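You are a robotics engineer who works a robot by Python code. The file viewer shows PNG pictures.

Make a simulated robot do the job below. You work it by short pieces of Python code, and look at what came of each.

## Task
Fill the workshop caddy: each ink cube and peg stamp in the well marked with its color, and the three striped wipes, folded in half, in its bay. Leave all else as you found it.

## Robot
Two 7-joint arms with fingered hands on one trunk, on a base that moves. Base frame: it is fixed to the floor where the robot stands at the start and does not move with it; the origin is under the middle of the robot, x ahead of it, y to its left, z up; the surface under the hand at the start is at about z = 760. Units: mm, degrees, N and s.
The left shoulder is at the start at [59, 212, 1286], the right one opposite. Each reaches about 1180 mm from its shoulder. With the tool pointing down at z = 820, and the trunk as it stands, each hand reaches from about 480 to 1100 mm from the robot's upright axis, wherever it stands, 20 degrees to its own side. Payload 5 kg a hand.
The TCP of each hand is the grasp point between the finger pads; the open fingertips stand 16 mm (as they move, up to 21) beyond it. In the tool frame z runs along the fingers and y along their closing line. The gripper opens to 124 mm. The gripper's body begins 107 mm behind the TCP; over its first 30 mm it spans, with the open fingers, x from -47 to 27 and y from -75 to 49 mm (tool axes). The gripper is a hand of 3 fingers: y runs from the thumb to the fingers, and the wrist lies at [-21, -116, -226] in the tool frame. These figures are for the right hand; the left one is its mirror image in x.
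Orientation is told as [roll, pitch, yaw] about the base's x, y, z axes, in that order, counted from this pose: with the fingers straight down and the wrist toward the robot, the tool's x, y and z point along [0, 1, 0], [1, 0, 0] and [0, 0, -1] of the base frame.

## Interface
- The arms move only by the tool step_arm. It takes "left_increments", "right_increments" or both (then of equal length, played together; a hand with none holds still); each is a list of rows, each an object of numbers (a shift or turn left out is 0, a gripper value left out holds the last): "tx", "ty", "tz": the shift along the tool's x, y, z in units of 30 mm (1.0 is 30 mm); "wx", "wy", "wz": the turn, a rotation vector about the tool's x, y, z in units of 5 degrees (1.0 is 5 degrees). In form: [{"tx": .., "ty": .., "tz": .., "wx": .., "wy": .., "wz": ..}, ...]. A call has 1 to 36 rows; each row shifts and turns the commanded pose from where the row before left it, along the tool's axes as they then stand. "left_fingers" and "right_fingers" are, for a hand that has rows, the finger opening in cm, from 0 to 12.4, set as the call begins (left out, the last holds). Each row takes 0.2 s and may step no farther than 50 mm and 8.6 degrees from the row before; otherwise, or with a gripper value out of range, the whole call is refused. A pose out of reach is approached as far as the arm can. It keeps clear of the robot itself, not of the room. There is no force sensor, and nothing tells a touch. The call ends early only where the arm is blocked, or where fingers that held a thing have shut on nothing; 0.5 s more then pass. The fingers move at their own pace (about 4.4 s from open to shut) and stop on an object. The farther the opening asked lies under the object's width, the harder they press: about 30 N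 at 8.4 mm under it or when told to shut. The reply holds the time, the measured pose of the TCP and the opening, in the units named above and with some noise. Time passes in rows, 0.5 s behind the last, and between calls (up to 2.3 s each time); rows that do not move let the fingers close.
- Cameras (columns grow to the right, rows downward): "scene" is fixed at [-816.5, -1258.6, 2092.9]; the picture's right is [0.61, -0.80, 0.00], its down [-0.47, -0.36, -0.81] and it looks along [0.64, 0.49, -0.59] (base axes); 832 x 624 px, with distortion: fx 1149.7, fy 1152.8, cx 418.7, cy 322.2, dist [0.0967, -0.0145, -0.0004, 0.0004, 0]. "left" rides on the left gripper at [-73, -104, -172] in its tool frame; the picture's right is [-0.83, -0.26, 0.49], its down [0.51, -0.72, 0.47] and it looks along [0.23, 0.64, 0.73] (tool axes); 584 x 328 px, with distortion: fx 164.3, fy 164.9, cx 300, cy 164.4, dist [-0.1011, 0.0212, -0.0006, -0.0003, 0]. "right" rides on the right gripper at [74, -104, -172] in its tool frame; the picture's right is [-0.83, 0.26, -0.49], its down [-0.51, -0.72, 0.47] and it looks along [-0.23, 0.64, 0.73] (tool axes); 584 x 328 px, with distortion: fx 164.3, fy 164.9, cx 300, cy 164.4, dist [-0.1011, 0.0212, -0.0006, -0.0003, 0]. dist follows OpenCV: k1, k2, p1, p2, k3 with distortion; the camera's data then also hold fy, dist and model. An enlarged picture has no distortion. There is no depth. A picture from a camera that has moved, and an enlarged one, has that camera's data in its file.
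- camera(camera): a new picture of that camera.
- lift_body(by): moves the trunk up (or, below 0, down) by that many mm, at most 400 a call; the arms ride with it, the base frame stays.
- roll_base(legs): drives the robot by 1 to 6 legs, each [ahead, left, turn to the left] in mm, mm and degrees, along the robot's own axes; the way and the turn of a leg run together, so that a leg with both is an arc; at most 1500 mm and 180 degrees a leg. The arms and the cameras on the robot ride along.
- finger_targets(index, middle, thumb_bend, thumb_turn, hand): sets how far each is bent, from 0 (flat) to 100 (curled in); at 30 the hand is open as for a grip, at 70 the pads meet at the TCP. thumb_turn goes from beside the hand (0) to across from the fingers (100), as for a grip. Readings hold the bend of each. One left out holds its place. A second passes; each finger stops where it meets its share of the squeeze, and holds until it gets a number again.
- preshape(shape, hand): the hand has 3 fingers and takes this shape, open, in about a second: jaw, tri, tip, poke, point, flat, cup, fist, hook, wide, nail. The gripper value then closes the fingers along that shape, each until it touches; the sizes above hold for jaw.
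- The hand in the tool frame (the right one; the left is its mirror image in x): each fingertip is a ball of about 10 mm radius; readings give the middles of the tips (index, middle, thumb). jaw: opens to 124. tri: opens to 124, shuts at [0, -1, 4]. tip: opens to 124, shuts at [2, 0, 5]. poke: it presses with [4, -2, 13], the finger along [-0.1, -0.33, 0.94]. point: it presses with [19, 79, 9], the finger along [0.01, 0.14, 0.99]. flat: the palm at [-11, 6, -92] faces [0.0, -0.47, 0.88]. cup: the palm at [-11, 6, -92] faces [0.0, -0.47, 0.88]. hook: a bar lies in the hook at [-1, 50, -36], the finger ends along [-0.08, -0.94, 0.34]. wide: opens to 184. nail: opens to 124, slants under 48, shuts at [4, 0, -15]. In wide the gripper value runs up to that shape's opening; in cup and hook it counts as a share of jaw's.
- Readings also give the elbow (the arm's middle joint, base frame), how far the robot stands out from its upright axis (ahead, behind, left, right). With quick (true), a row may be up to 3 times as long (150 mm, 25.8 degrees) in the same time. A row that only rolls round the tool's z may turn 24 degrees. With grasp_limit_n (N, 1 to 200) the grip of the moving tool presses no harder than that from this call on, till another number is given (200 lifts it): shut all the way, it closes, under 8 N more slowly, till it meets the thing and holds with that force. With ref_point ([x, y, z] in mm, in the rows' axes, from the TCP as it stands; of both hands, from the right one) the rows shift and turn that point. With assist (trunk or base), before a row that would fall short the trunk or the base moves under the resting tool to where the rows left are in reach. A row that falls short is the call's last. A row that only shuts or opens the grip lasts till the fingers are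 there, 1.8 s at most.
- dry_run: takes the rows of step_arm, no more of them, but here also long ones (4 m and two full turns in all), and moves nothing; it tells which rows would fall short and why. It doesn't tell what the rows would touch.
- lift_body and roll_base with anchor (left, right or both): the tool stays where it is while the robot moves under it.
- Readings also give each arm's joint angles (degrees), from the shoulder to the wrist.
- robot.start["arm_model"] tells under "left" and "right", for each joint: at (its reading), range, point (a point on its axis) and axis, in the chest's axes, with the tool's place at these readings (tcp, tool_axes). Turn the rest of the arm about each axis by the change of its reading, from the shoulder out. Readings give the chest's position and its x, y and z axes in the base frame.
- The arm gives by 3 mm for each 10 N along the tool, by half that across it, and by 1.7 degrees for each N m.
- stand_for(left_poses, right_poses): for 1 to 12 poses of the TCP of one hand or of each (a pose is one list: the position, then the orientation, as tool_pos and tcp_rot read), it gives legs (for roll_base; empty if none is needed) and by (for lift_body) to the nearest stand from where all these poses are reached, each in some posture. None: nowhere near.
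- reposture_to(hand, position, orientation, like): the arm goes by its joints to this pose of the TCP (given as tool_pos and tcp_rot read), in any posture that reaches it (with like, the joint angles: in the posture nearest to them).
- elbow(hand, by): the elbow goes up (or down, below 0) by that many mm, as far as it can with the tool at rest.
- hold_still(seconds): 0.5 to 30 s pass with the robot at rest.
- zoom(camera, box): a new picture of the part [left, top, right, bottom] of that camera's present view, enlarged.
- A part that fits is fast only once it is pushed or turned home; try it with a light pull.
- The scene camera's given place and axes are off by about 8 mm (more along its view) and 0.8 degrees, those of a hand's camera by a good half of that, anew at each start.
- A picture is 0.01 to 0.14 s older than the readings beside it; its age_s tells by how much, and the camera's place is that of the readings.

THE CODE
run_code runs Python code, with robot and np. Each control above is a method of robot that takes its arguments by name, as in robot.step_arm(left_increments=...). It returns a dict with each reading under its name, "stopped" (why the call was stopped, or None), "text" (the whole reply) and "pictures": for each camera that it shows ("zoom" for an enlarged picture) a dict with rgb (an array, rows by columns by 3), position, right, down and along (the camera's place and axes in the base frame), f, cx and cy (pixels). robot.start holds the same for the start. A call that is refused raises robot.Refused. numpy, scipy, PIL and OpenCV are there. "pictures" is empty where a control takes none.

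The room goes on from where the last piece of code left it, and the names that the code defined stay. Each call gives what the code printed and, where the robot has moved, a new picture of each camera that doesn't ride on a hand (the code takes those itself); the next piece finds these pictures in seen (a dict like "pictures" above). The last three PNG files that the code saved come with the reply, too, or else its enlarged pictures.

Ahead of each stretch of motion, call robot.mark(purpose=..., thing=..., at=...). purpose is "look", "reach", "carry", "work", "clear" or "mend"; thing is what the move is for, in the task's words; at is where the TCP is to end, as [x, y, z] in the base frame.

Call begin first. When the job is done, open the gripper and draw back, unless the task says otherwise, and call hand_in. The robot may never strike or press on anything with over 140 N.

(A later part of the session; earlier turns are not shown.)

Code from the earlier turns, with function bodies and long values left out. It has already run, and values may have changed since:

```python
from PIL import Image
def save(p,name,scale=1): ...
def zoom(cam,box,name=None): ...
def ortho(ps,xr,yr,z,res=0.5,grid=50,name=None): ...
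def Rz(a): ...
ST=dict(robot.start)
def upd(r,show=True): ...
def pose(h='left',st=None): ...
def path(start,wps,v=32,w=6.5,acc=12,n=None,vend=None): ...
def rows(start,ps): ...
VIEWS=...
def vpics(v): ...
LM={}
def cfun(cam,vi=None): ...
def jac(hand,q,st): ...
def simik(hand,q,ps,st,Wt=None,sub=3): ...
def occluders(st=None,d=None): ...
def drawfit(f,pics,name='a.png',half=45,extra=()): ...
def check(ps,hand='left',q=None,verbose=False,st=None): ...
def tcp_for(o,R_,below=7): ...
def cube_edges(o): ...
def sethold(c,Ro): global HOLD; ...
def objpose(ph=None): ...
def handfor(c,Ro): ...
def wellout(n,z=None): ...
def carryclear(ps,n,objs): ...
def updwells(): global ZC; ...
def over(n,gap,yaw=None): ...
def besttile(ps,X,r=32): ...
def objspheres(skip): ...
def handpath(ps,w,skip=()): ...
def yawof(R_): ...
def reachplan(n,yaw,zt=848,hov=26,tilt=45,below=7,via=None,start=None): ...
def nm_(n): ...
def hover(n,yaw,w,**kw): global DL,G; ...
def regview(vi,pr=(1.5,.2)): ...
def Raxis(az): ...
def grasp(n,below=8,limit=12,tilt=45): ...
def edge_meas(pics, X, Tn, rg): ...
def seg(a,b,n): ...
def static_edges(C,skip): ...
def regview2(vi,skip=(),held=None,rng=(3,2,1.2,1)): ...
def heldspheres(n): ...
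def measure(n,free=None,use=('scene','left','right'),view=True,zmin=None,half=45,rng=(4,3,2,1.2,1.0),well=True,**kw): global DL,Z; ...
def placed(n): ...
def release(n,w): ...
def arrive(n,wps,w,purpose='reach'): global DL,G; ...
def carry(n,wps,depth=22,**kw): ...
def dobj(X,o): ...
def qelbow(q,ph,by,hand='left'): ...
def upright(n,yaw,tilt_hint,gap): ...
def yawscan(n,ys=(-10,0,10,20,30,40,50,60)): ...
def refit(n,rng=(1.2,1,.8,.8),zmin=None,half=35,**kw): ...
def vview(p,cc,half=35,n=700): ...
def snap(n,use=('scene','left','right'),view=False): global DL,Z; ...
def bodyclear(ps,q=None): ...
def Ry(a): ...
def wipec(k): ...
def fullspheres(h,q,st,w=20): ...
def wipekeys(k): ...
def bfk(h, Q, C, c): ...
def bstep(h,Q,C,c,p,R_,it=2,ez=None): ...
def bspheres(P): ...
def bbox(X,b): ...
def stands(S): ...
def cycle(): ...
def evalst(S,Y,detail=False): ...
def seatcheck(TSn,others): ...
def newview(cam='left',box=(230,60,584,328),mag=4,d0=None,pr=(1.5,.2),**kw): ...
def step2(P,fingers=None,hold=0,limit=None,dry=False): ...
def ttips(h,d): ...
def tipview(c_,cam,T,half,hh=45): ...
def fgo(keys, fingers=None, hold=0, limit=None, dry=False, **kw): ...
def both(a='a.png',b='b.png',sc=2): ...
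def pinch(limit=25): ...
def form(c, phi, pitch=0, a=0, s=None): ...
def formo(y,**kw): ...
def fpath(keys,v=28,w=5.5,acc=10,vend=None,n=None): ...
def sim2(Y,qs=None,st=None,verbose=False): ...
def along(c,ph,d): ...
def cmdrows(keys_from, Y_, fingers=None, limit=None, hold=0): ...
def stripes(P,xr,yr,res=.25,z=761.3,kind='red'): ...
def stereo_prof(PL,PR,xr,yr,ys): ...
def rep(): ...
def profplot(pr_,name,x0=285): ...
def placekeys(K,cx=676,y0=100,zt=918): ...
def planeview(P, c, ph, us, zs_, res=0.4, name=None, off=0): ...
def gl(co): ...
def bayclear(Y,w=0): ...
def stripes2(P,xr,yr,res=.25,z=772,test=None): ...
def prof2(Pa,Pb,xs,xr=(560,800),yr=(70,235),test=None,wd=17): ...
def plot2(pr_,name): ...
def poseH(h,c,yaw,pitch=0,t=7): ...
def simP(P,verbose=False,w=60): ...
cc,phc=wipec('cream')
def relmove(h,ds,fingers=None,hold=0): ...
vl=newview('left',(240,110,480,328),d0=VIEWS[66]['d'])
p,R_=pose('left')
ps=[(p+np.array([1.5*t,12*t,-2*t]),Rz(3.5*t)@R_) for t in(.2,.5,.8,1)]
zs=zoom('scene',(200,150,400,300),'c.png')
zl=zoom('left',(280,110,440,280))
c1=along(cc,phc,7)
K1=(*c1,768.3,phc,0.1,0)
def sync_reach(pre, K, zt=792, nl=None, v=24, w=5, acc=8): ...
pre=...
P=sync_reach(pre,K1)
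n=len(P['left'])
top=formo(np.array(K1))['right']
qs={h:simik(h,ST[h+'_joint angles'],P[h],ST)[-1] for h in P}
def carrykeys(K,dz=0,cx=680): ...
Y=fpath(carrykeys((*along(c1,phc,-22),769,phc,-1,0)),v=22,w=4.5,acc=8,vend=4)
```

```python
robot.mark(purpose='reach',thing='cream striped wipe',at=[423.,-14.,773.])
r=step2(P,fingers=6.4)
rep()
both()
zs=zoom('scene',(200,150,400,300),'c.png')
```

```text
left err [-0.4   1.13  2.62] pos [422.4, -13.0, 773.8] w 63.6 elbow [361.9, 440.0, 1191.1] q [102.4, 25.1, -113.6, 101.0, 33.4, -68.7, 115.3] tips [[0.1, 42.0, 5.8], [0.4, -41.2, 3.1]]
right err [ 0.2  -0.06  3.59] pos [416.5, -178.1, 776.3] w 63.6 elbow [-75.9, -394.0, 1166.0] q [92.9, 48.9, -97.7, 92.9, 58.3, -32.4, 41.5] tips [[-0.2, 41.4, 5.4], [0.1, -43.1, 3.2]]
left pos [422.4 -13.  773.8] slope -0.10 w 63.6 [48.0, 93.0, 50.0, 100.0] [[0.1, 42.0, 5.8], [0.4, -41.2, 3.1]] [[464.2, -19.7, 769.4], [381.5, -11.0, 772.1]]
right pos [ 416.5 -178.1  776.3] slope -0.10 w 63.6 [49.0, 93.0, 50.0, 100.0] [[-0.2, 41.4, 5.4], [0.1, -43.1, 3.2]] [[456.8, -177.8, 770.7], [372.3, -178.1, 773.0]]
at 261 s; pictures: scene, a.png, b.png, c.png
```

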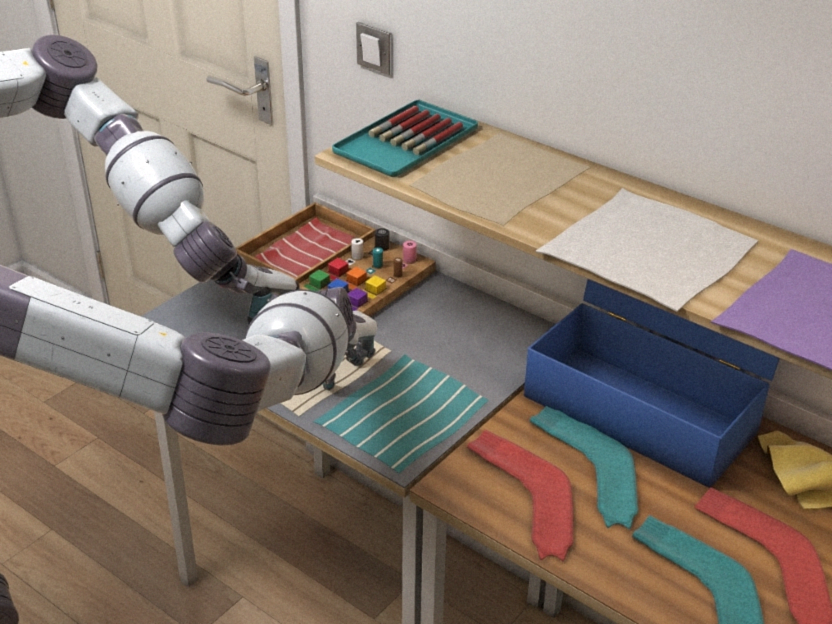

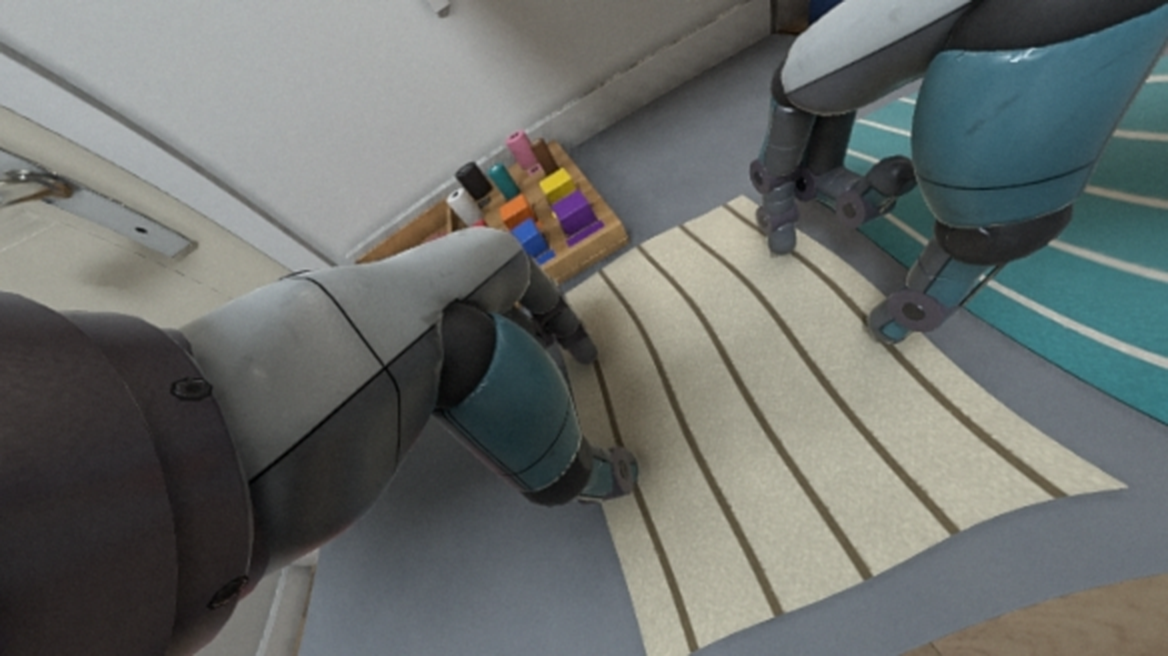

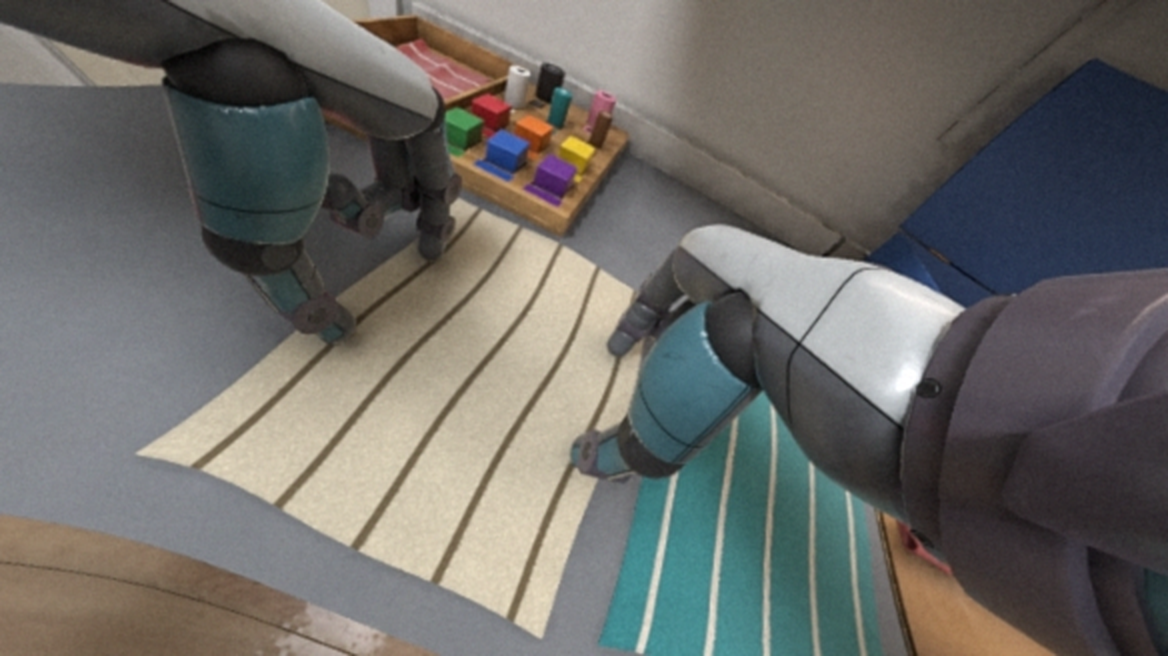

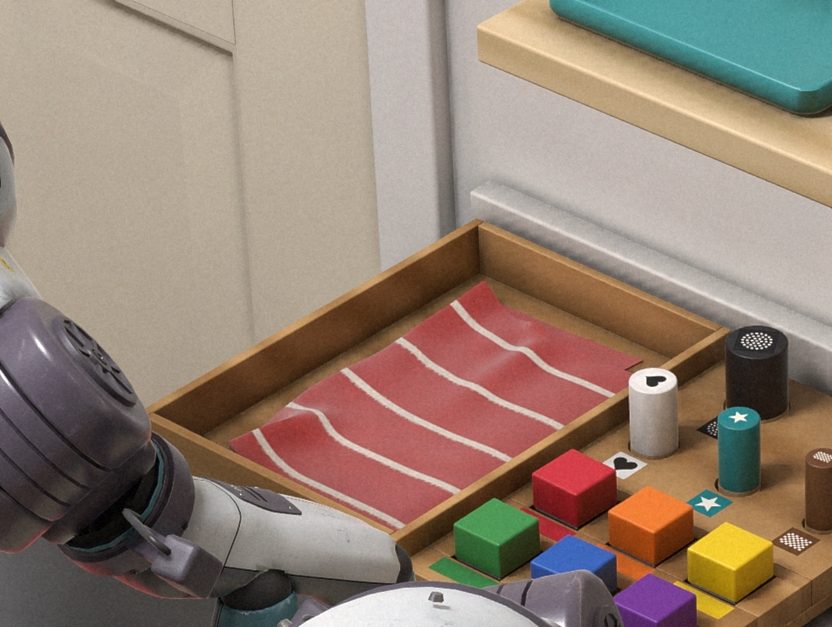

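```python
def gather(K1,ph,D=21,dz={'left':0,'right':0},fingers=2.2,limit=200):
    c1=np.array(K1[:2],float);ds=np.array((2.7,5.4,8.1,10.8,13.5,16.2,18.9,21))*D/21
    Y_=[(*along(c1,ph,-d),K1[2]-.2,ph,pt,0) for d,pt in zip(ds,(-.3,-.5,-.6,-.7,-.8,-.9,-1,-1))]
    a={}
    for h in('left','right'):
        a[h+'_increments']=rows(formo(np.array(K1,float))[h],[(formo(np.array(y))[h][0]+[0,0,dz[h]],formo(np.array(y))[h][1]) for y in Y_]);a[h+'_fingers']=fingers
    upd(robot.step_arm(**a,grasp_limit_n=limit));return Y_[-1]
K2=gather(K1,phc,dz={'left':0,'right':.8})
rep()
for n_ in ['cw_fl','cw_fr','w5','w6','w7','w8','w9','w17','w18','w21','w22']: LM[n_]['live']=False
vl=newview('left',(210,20,584,328),d0=VIEWS[64]['d']);vr=newview('right',(60,30,480,328),d0=VIEWS[65]['d'])
PL,PR=vpics(VIEWS[vl]),vpics(VIEWS[vr])
ortho(PL,(270,540),(-220,30),761.3,.4,20,'a.png');ortho(PR,(270,540),(-220,30),761.3,.4,20,'b.png');save(robot.camera(camera='left')['pictures']['left'],'c.png',2)
```

```text
left pos [401.7 -11.9 773.6] slope -0.80 w 13.2 [70.0, 99.0, 67.0, 100.0] [[-3.0, 11.6, 4.2], [0.4, -14.0, 3.3]] [[412.9, -18.6, 771.0], [387.8, -12.4, 771.9]]
right pos [ 395.8 -176.5  774.7] slope -0.70 w 10.6 [70.0, 100.0, 66.0, 100.0] [[3.8, 8.6, 3.7], [1.2, -11.9, 2.7]] [[403.2, -172.6, 771.4], [382.8, -175.4, 772.2]]
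view 69 left matches 3 rms 0.21 d [ 0.15 -1.62  0.37 -0.01 -0.02 -0.07]
view 70 right matches 4 rms 0.39 d [-0.28 -0.13  0.48 -0.01 -0.03  0.04]
at 263 s; pictures: scene, a.png, b.png, c.png
```

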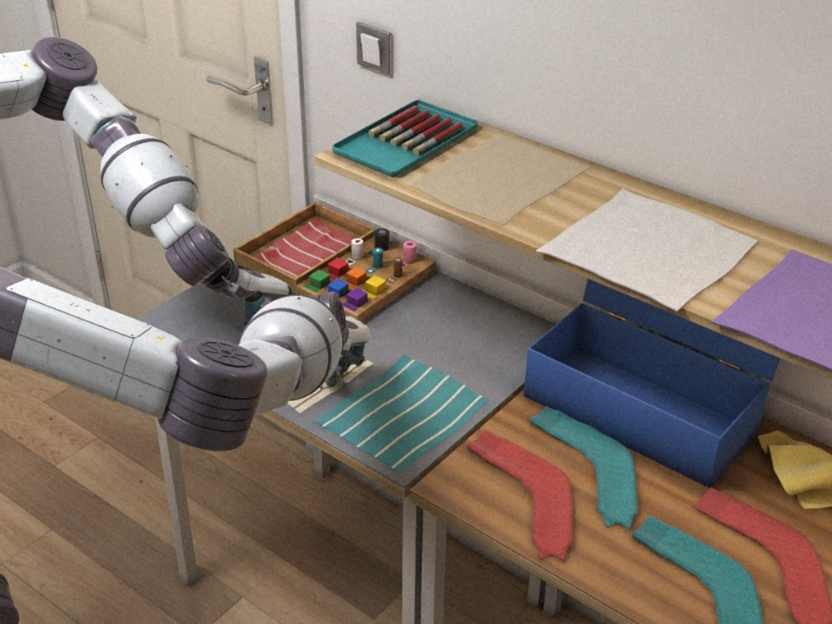

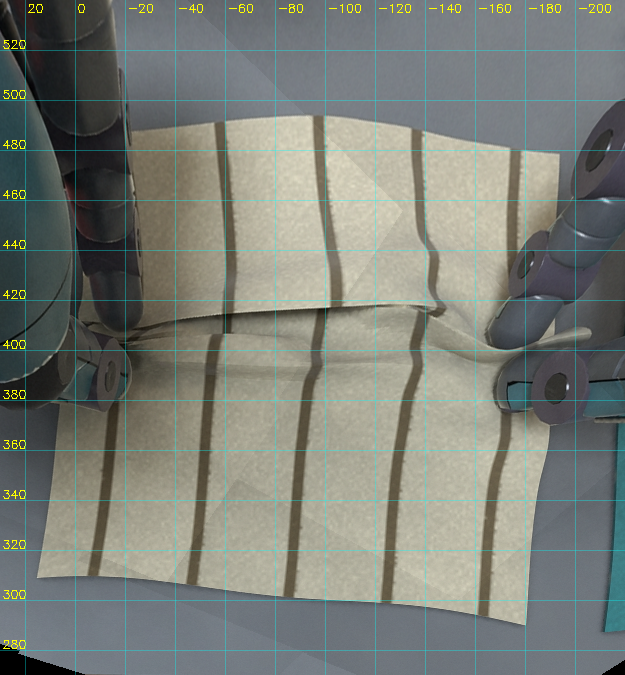

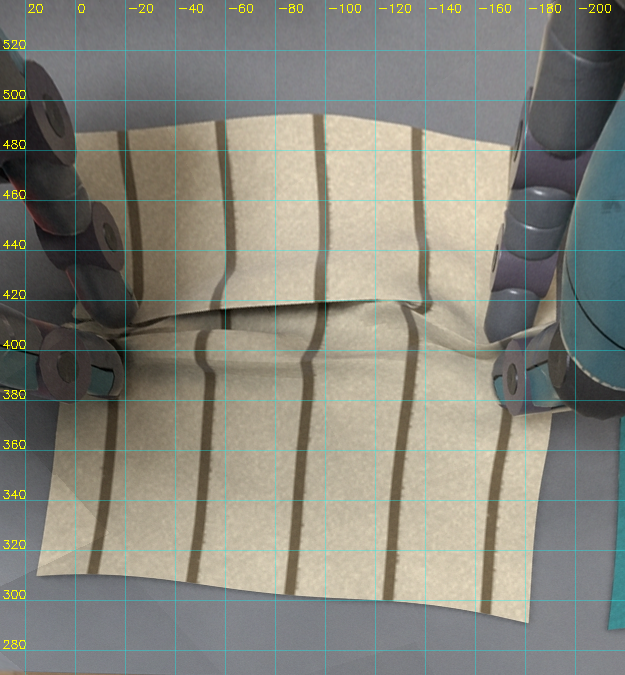

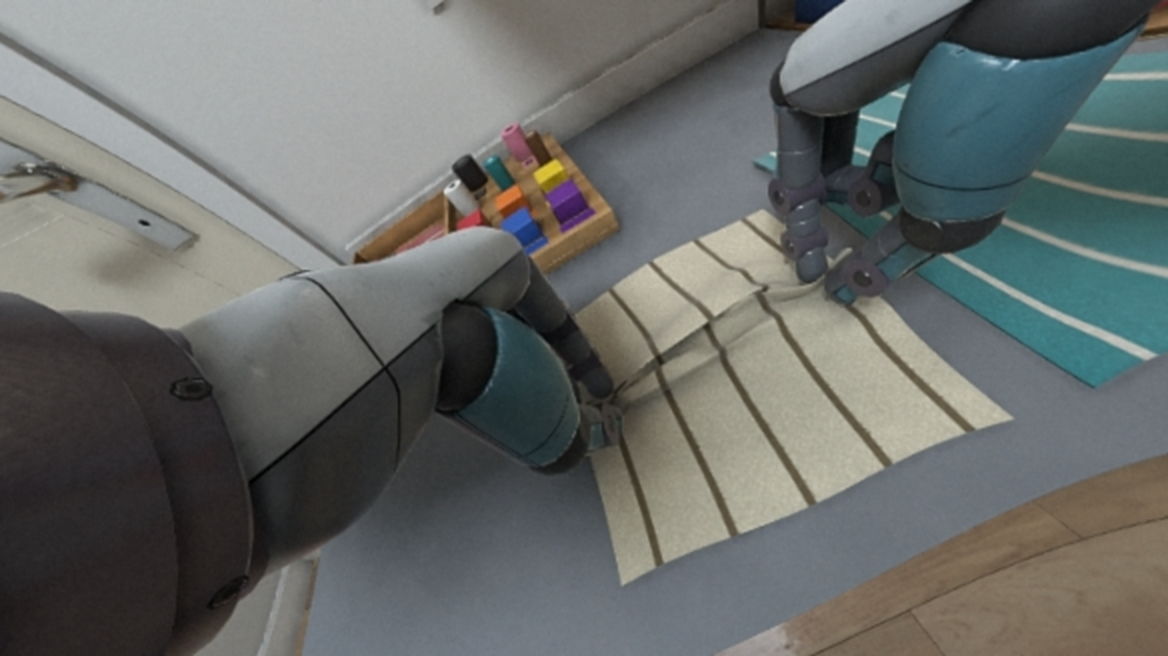

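```python
def zz(cam,box,name,g=1.3,W=1000):
    z=zoom(cam,box);Image.fromarray(np.clip(z['rgb']*g,0,255).astype(np.uint8)).resize((W,W*z['rgb'].shape[0]//z['rgb'].shape[1]),Image.LANCZOS).save(name);return z
zz('left',(365,105,450,165),'a.png');zz('right',(165,115,255,175),'b.png');zz('left',(285,165,365,225),'c.png');
```

```text
at 263 s; pictures: a.png, b.png, c.png
```

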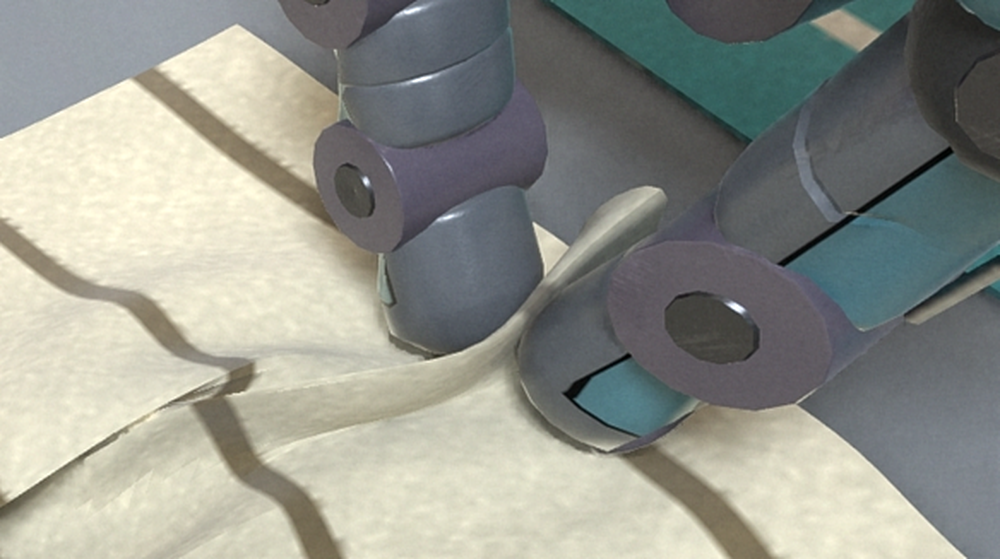

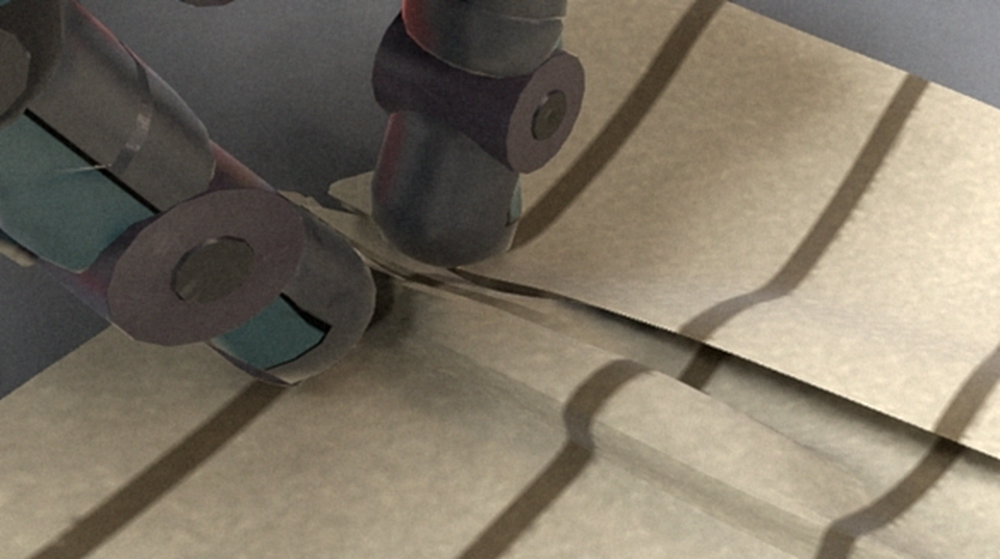

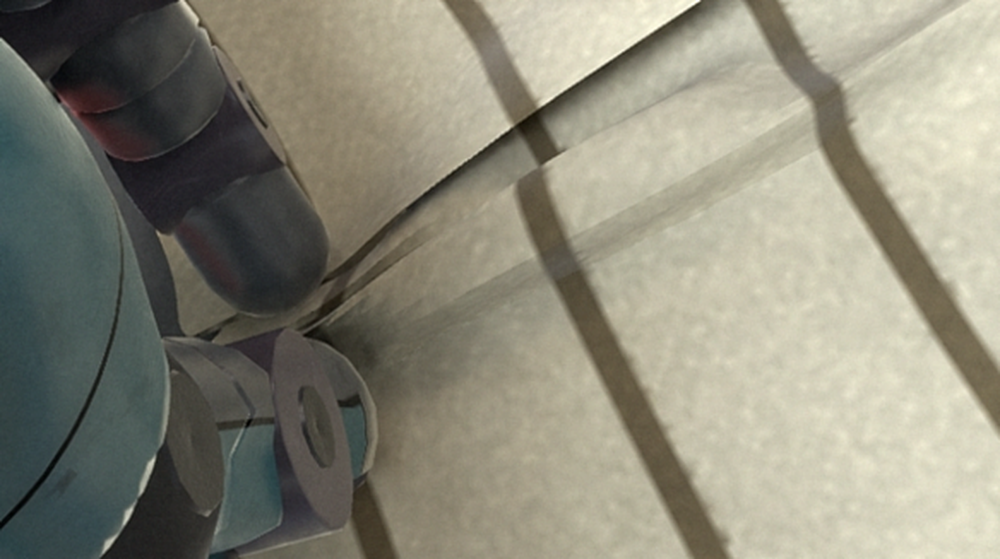

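```python
from scipy import ndimage as ndi
def darkstripes(P,xr,yr,res=.25,z=761.3):
    o=ortho(P,xr,yr,z,res,0).astype(float);g=o.mean(2);bg=ndi.grey_closing(g,size=(1,45));m=(g<.68*bg)&(o[...,0]>o[...,2]+8);pts=[]
    for r_ in range(0,m.shape[0],2):
        d=np.diff(np.r_[0,m[r_].astype(int),0]);a=np.where(d>0)[0];b=np.where(d<0)[0]
        for i,j in zip(a,b):
            if 2.5<(j-i)*res<9: pts.append((xr[1]-r_*res,yr[1]-(i+j-1)/2*res,z))
    return np.array(pts)
_st=stripes;stripes=darkstripes
pr_=stereo_prof(PL,PR,(290,500),(-200,10),[-15,-55,-94,-133,-172]);stripes=_st
profplot(pr_,'a.png')
ortho(PL,(370,450),(-210,20),773,.2,10,'b.png');ortho(PR,(370,450),(-210,20),773,.2,10,'c.png');
```

```text
at 263 s; pictures: a.png, b.png, c.png
```

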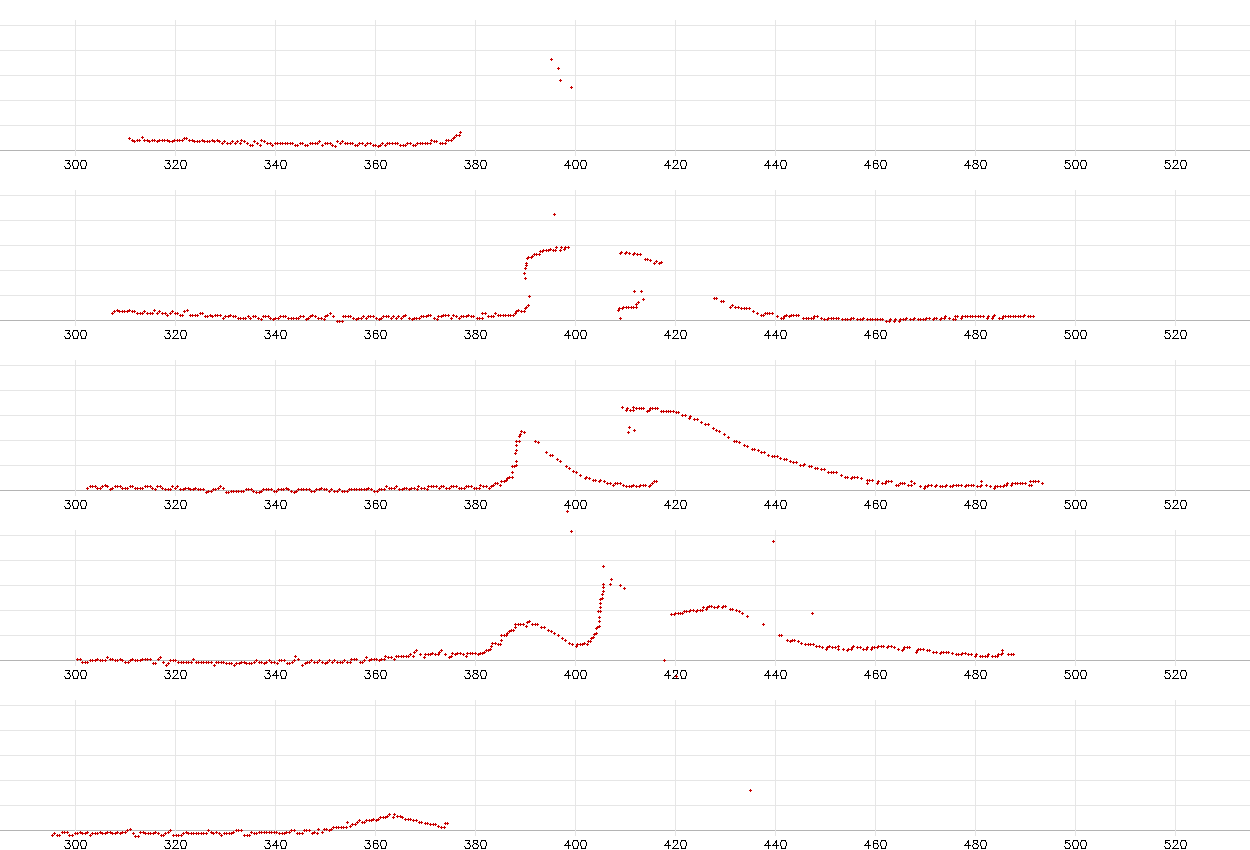

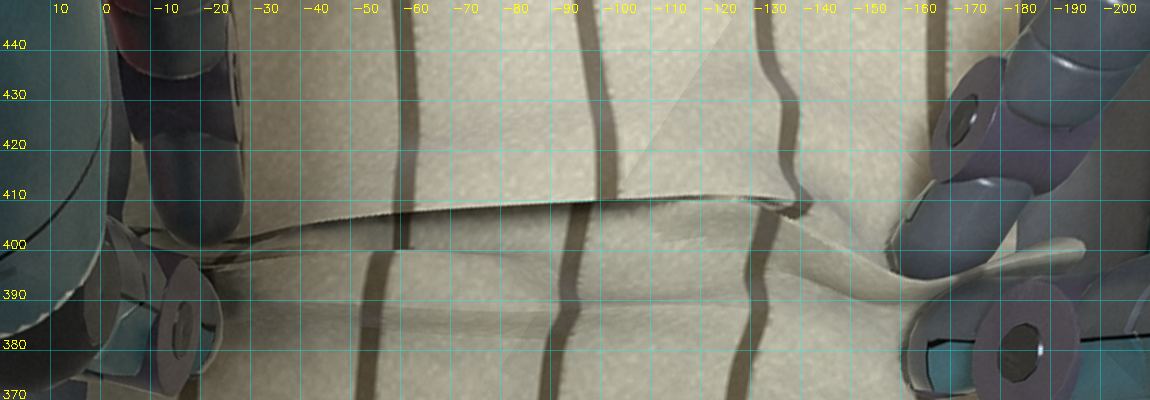

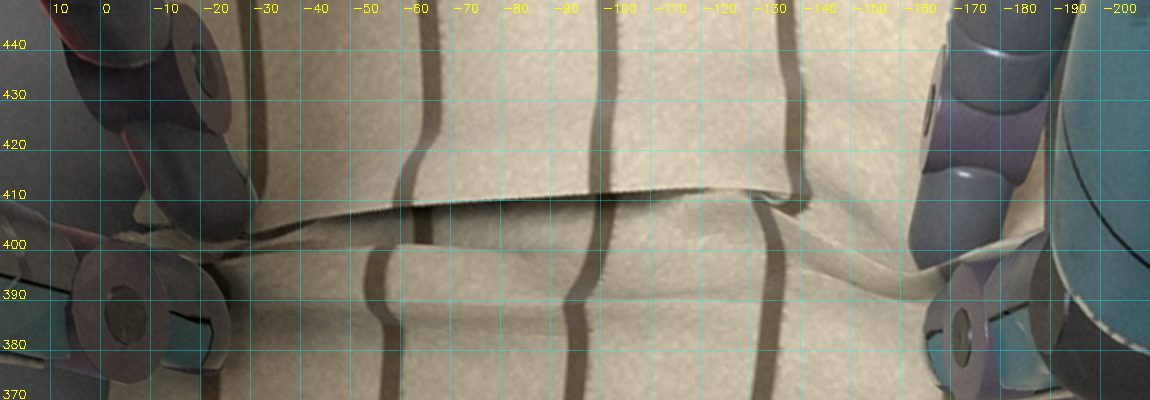

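```python
robot.mark(purpose='carry',thing='cream striped wipe',at=[759.,182.,811.])
def shutlift(K2,ph):
    c2=np.array(K2[:2]);Y_=[(*c2,z,ph,-1,0) for z in(768.5,769.2,770,771,773,777,784,793,803,811,815)]
    upd(robot.step_arm(**cmdrows(K2,Y_,0,15)));return Y_[-1]
K3=shutlift(K2,phc)
rep();both();zz('right',(165,115,255,175),'c.png');
```

```text
left pos [401.9 -12.4 818.8] slope -0.90 w 2.8 [70.0, 100.0, 69.0, 100.0] [[-3.3, 9.3, 5.3], [-0.5, -11.5, 3.0]] [[410.8, -19.2, 815.2], [390.4, -14.1, 817.5]]
right pos [ 395.3 -177.3  820.3] slope -0.80 w 4.2 [70.0, 100.0, 68.0, 100.0] [[4.4, 6.8, 5.2], [-0.4, -13.0, 3.4]] [[400.9, -172.5, 815.6], [381.2, -177.7, 816.9]]
at 266 s; pictures: scene, a.png, b.png, c.png
```

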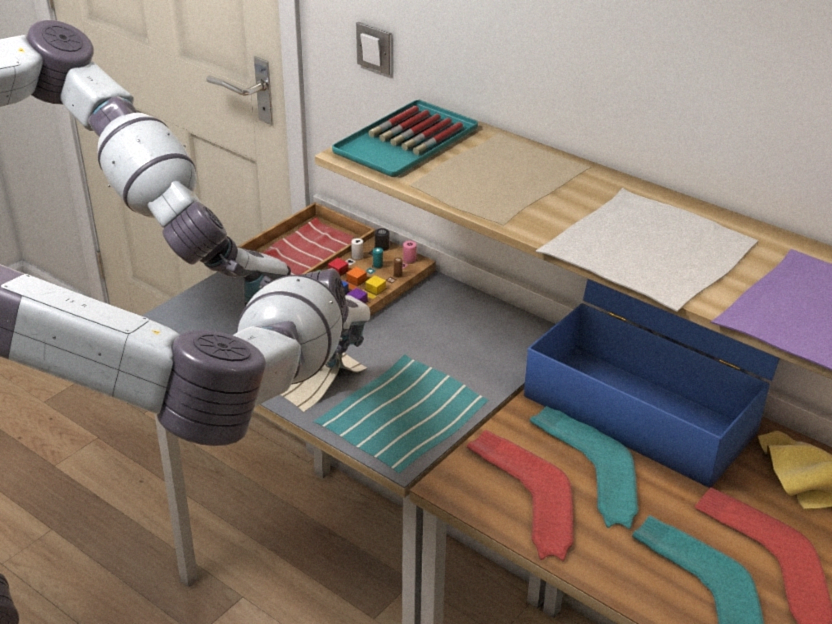

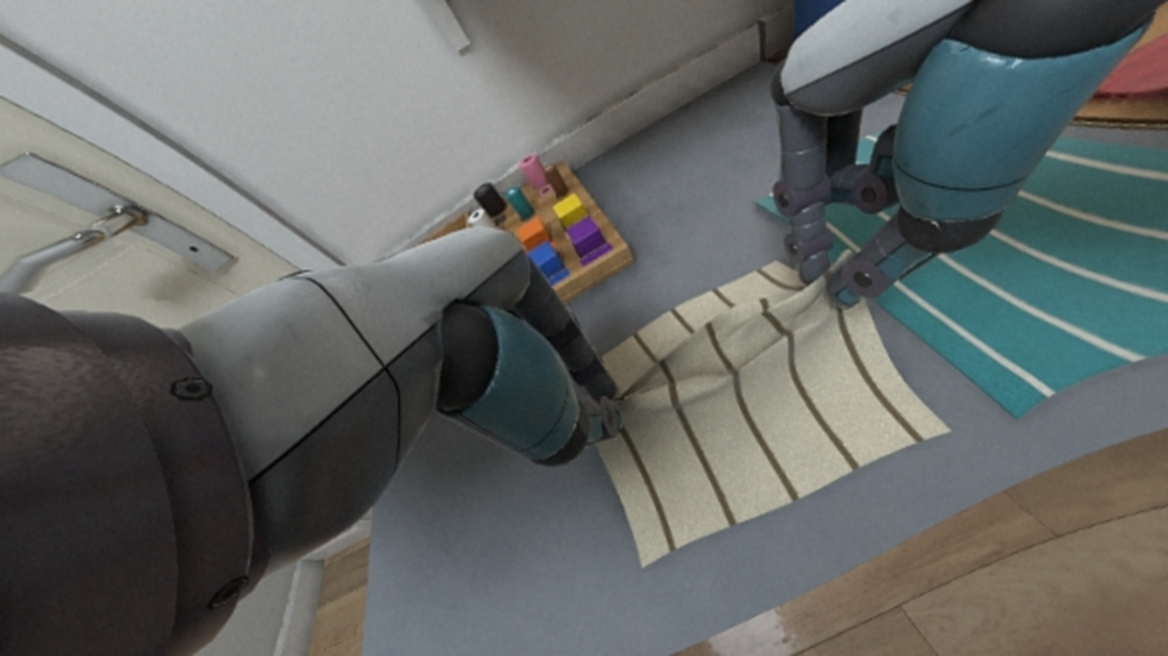

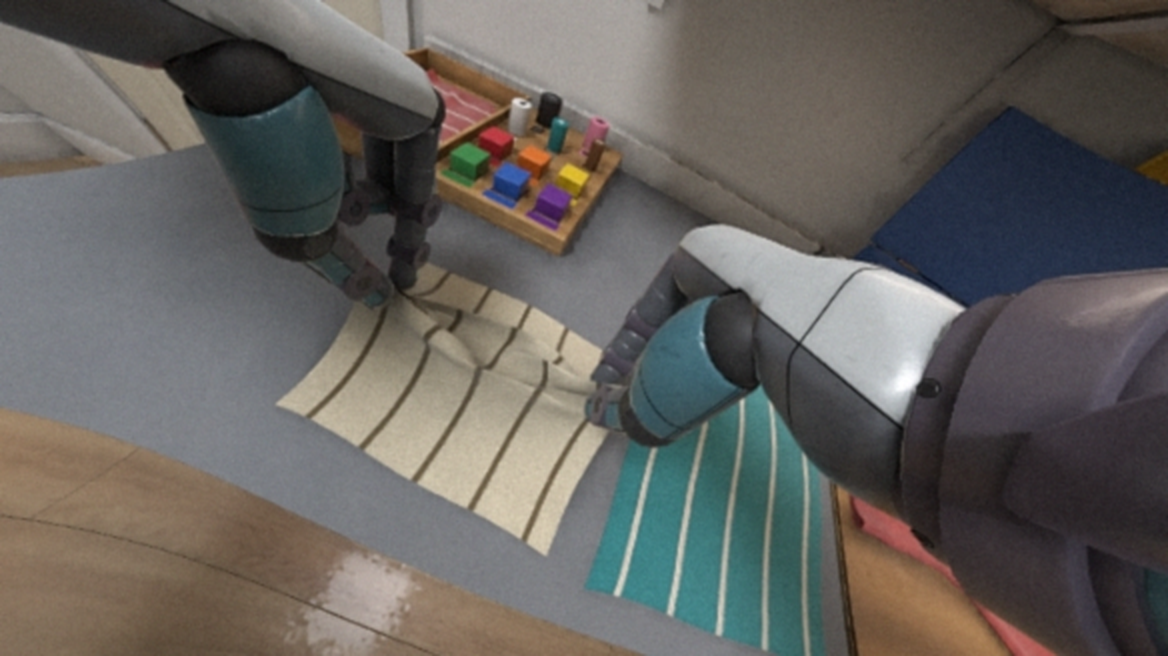

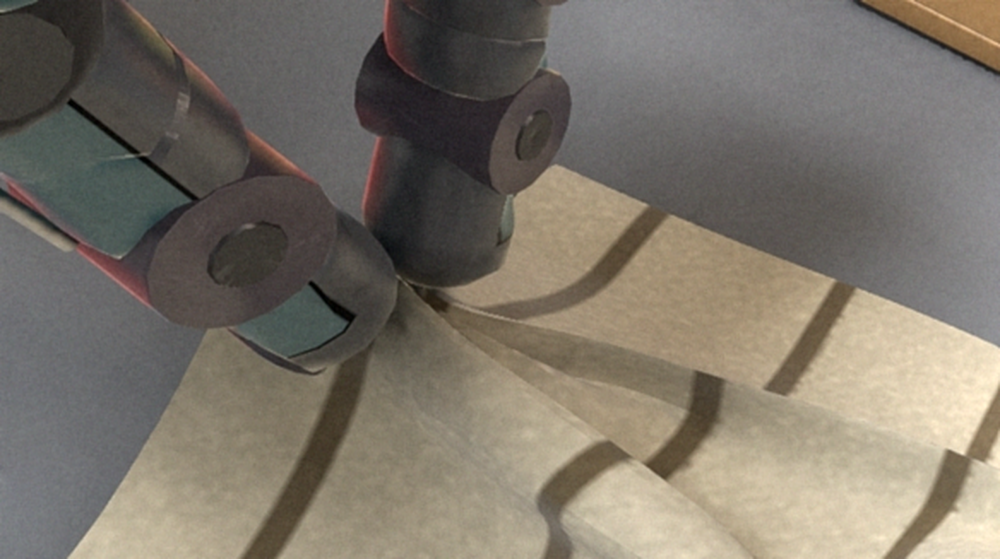

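```python
keys=carrykeys(K3,dz=4);keys[1]=(K3[0]+3,K3[1]+3,868,K3[3]-1,0,.02)
Y=fpath(keys,v=22,w=4.5,acc=8,vend=4);print(len(Y),sim2(Y)[0])
Y=fpath(keys[:5],v=22,w=4.5,acc=8);print(len(Y));print(fgo(keys[:5],dry=True,v=22,w=4.5,acc=8)[:200])
r=fgo(keys[:5],v=22,w=4.5,acc=8);K4=keys[4]
rep()
print(sim2(fpath(keys[4:],v=18,w=4))[0])
zs=zoom('scene',(190,160,350,280),'c.png');both()
```

```text
41 [('r-j2', 12), ('r-j6', 14), ('l-j3', 19), ('mutual', 19), ('l-j5', 21), ('l-handle', 25)]
26
every row is in reach
left fingertips at the last pose, as now bent (base frame): [[634.0, 173.0, 923.0], [631.0, 184.0, 1000.0], [631.0, 193.0, 925.0]]
right fingertips at the last pose, as now bent 
left err [-0.65  0.48 -1.85] pos [633.4, 181.6, 928.2] w 0.0 elbow [332.0, 618.2, 1318.9] q [121.0, 47.2, -119.0, 88.4, 94.8, -28.4, -16.8] tips [[-3.3, 8.0, 4.5], [-0.5, -11.5, 3.0]]
right err [ 0.06  0.19 -1.61] pos [484.8, 118.7, 929.0] w 4.0 elbow [98.0, -227.1, 1096.9] q [88.3, 18.8, -84.6, 106.4, 20.4, -95.3, 134.6] tips [[4.4, 6.8, 5.2], [-0.4, -13.0, 3.4]]
left pos [633.4 181.6 928.2] slope 0.30 w 0.0 [69.0, 100.0, 70.0, 100.0] [[-3.3, 8.0, 4.5], [-0.5, -11.5, 3.0]] [[633.7, 171.3, 924.5], [630.3, 190.6, 926.5]]
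right pos [484.8 118.7 929. ] slope -0.10 w 4.0 [70.0, 100.0, 68.0, 100.0] [[4.4, 6.8, 5.2], [-0.4, -13.0, 3.4]] [[492.5, 115.1, 926.6], [479.0, 130.4, 925.7]]
[('r-j2', 12), ('r-j6', 14), ('mutual', 18), ('l-j5', 23), ('l-handle', 25), ('l-j3', 29)]
at 273 s; pictures: scene, c.png, a.png, b.png
```

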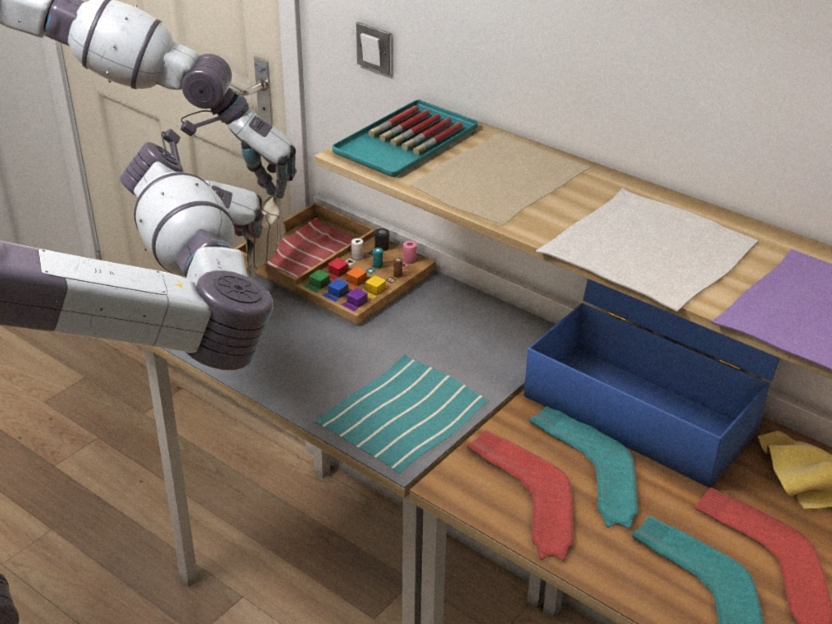

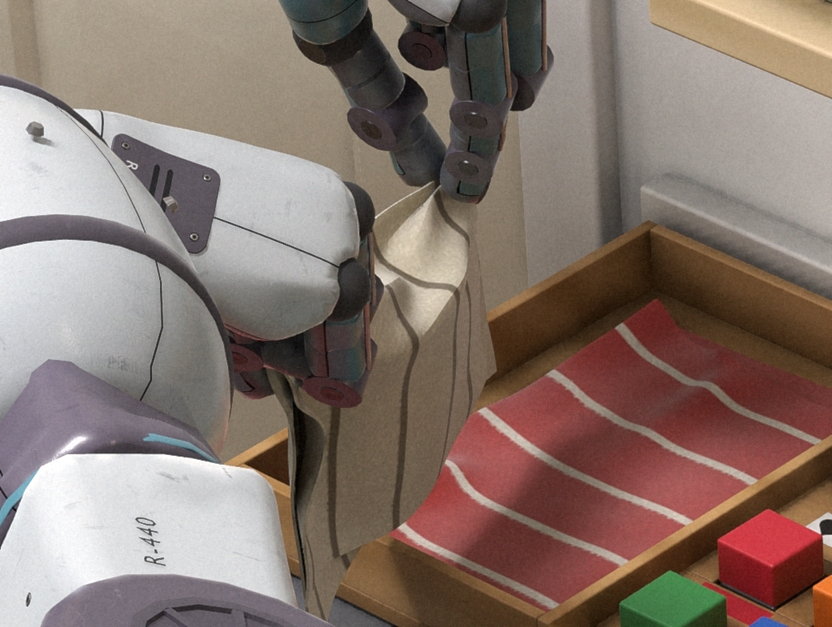

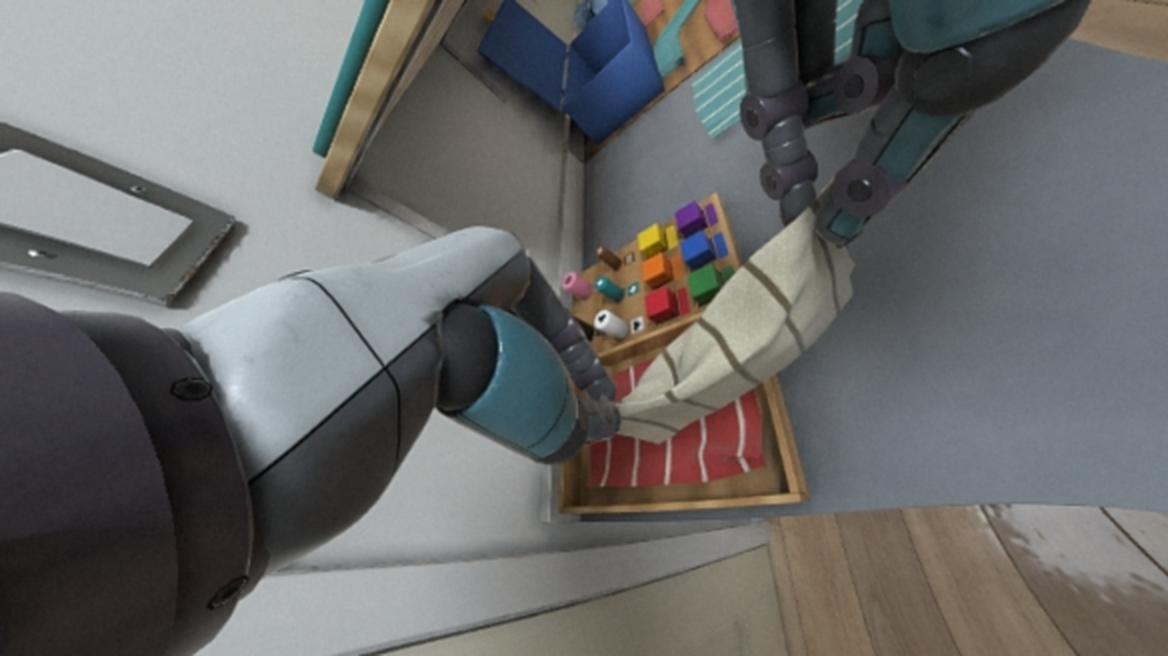

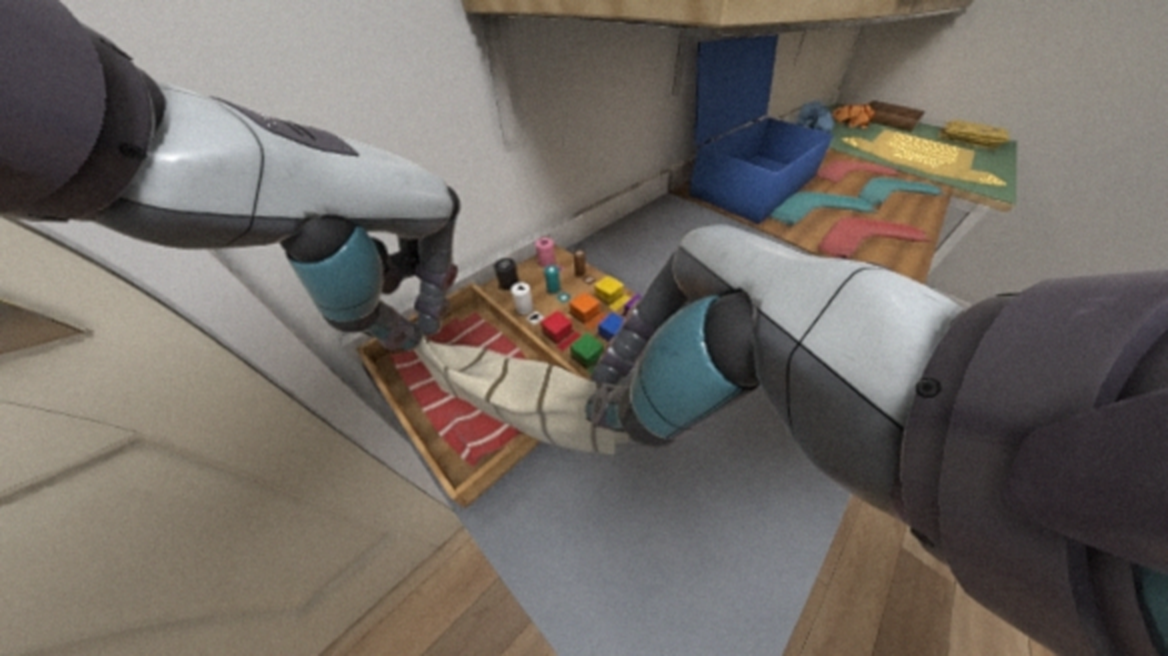

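```python
zz('right',(185,145,255,200),'a.png',1.3);zz('scene',(250,175,300,215),'b.png',1.3);zs=zz('scene',(215,190,315,290),'c.png',1.3,800)
```

```text
at 273 s; pictures: a.png, b.png, c.png
```

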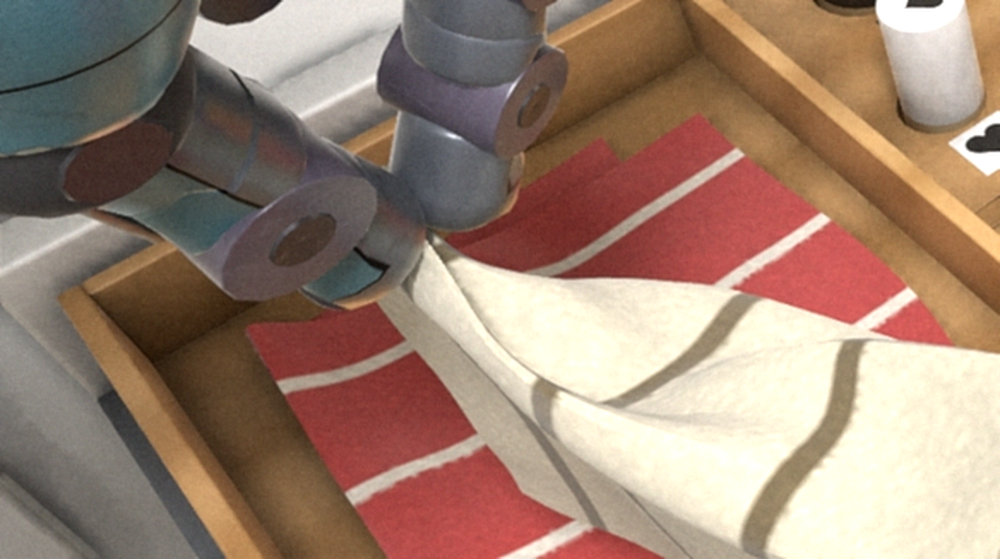

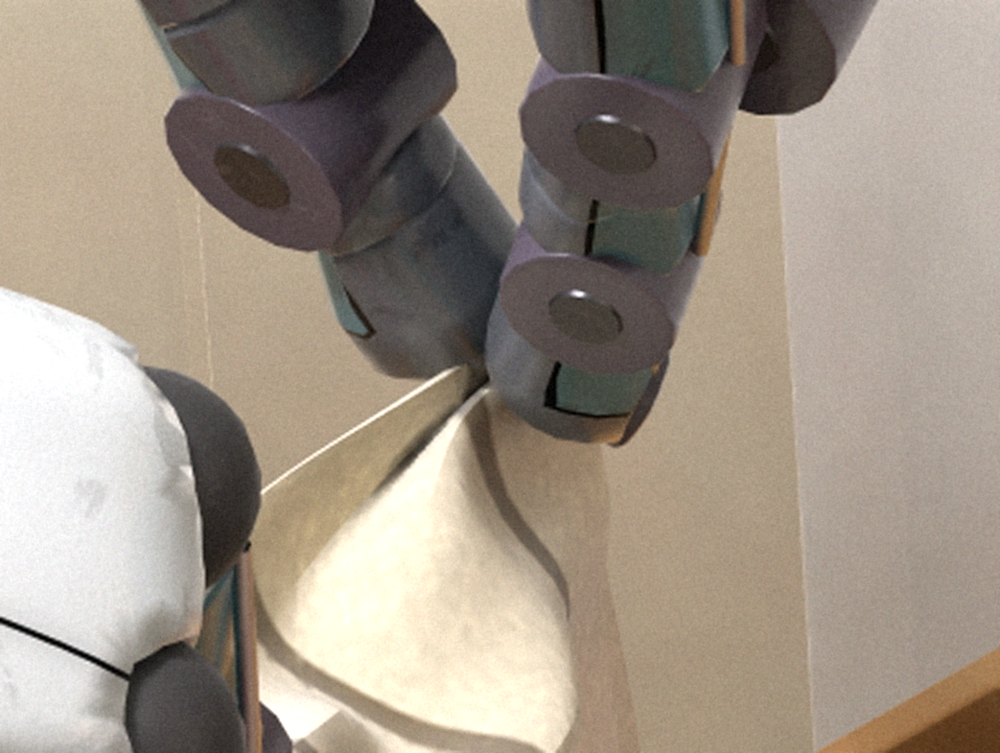

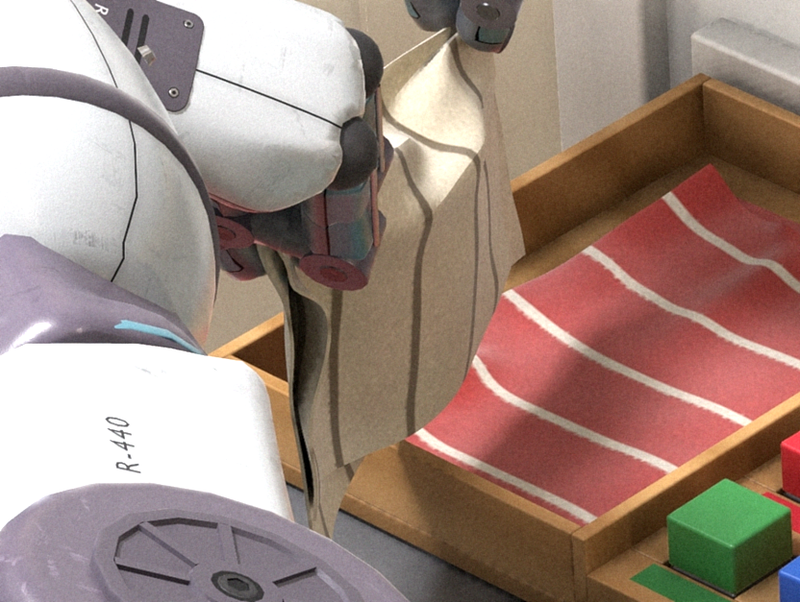

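```python
kk=[K4,(640,122,936,-85,0,.95),(679,97,922,-91.4,0,1),(680,92,880,-91.4,0,1),(680.5,140,848,-91.4,10,1),(681,184,809,-91.4,19,1)]
Y=fpath(kk,v=18,w=4,acc=8,vend=4);print(len(Y),sim2(Y)[0],bayclear(Y))
r=fgo(kk,v=18,w=4,acc=8,vend=4);K5=kk[-1]
rep();both()
zs=zoom('scene',(200,150,400,300),'c.png')
```

```text
21 [('r-j2', 12), ('r-j6', 14), ('mutual', 18), ('l-j5', 23), ('l-handle', 24), ('l-j3', 29)] [('r-front', 15), ('r-left', 19), ('l-left', 19), ('l-floor', 26)]
left err [ 0.76  0.58 -0.08] pos [760.8, 185.4, 811.9] w 0.0 elbow [330.0, 523.0, 1113.9] q [87.3, 34.2, -75.8, 40.2, 139.9, -49.8, -108.9] tips [[-3.8, 7.5, 5.0], [1.1, -9.7, 3.7]]
right err [ 0.44 -1.05 -0.04] pos [599.4, 185.4, 812.4] w 3.8 elbow [157.1, 10.0, 1044.0] q [81.7, -10.5, -92.5, 59.9, -0.4, -100.8, 146.1] tips [[4.4, 6.8, 5.2], [-0.4, -13.0, 3.4]]
left pos [760.8 185.4 811.9] slope 18.70 w 0.0 [70.0, 100.0, 71.0, 100.0] [[-3.8, 7.5, 5.0], [1.1, -9.7, 3.7]] [[757.9, 174.7, 810.0], [764.3, 191.2, 807.3]]
right pos [599.4 185.4 812.4] slope 18.90 w 3.8 [70.0, 100.0, 68.0, 100.0] [[4.4, 6.8, 5.2], [-0.4, -13.0, 3.4]] [[605.5, 178.5, 812.9], [599.0, 196.3, 805.2]]
at 277 s; pictures: scene, a.png, b.png, c.png
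```

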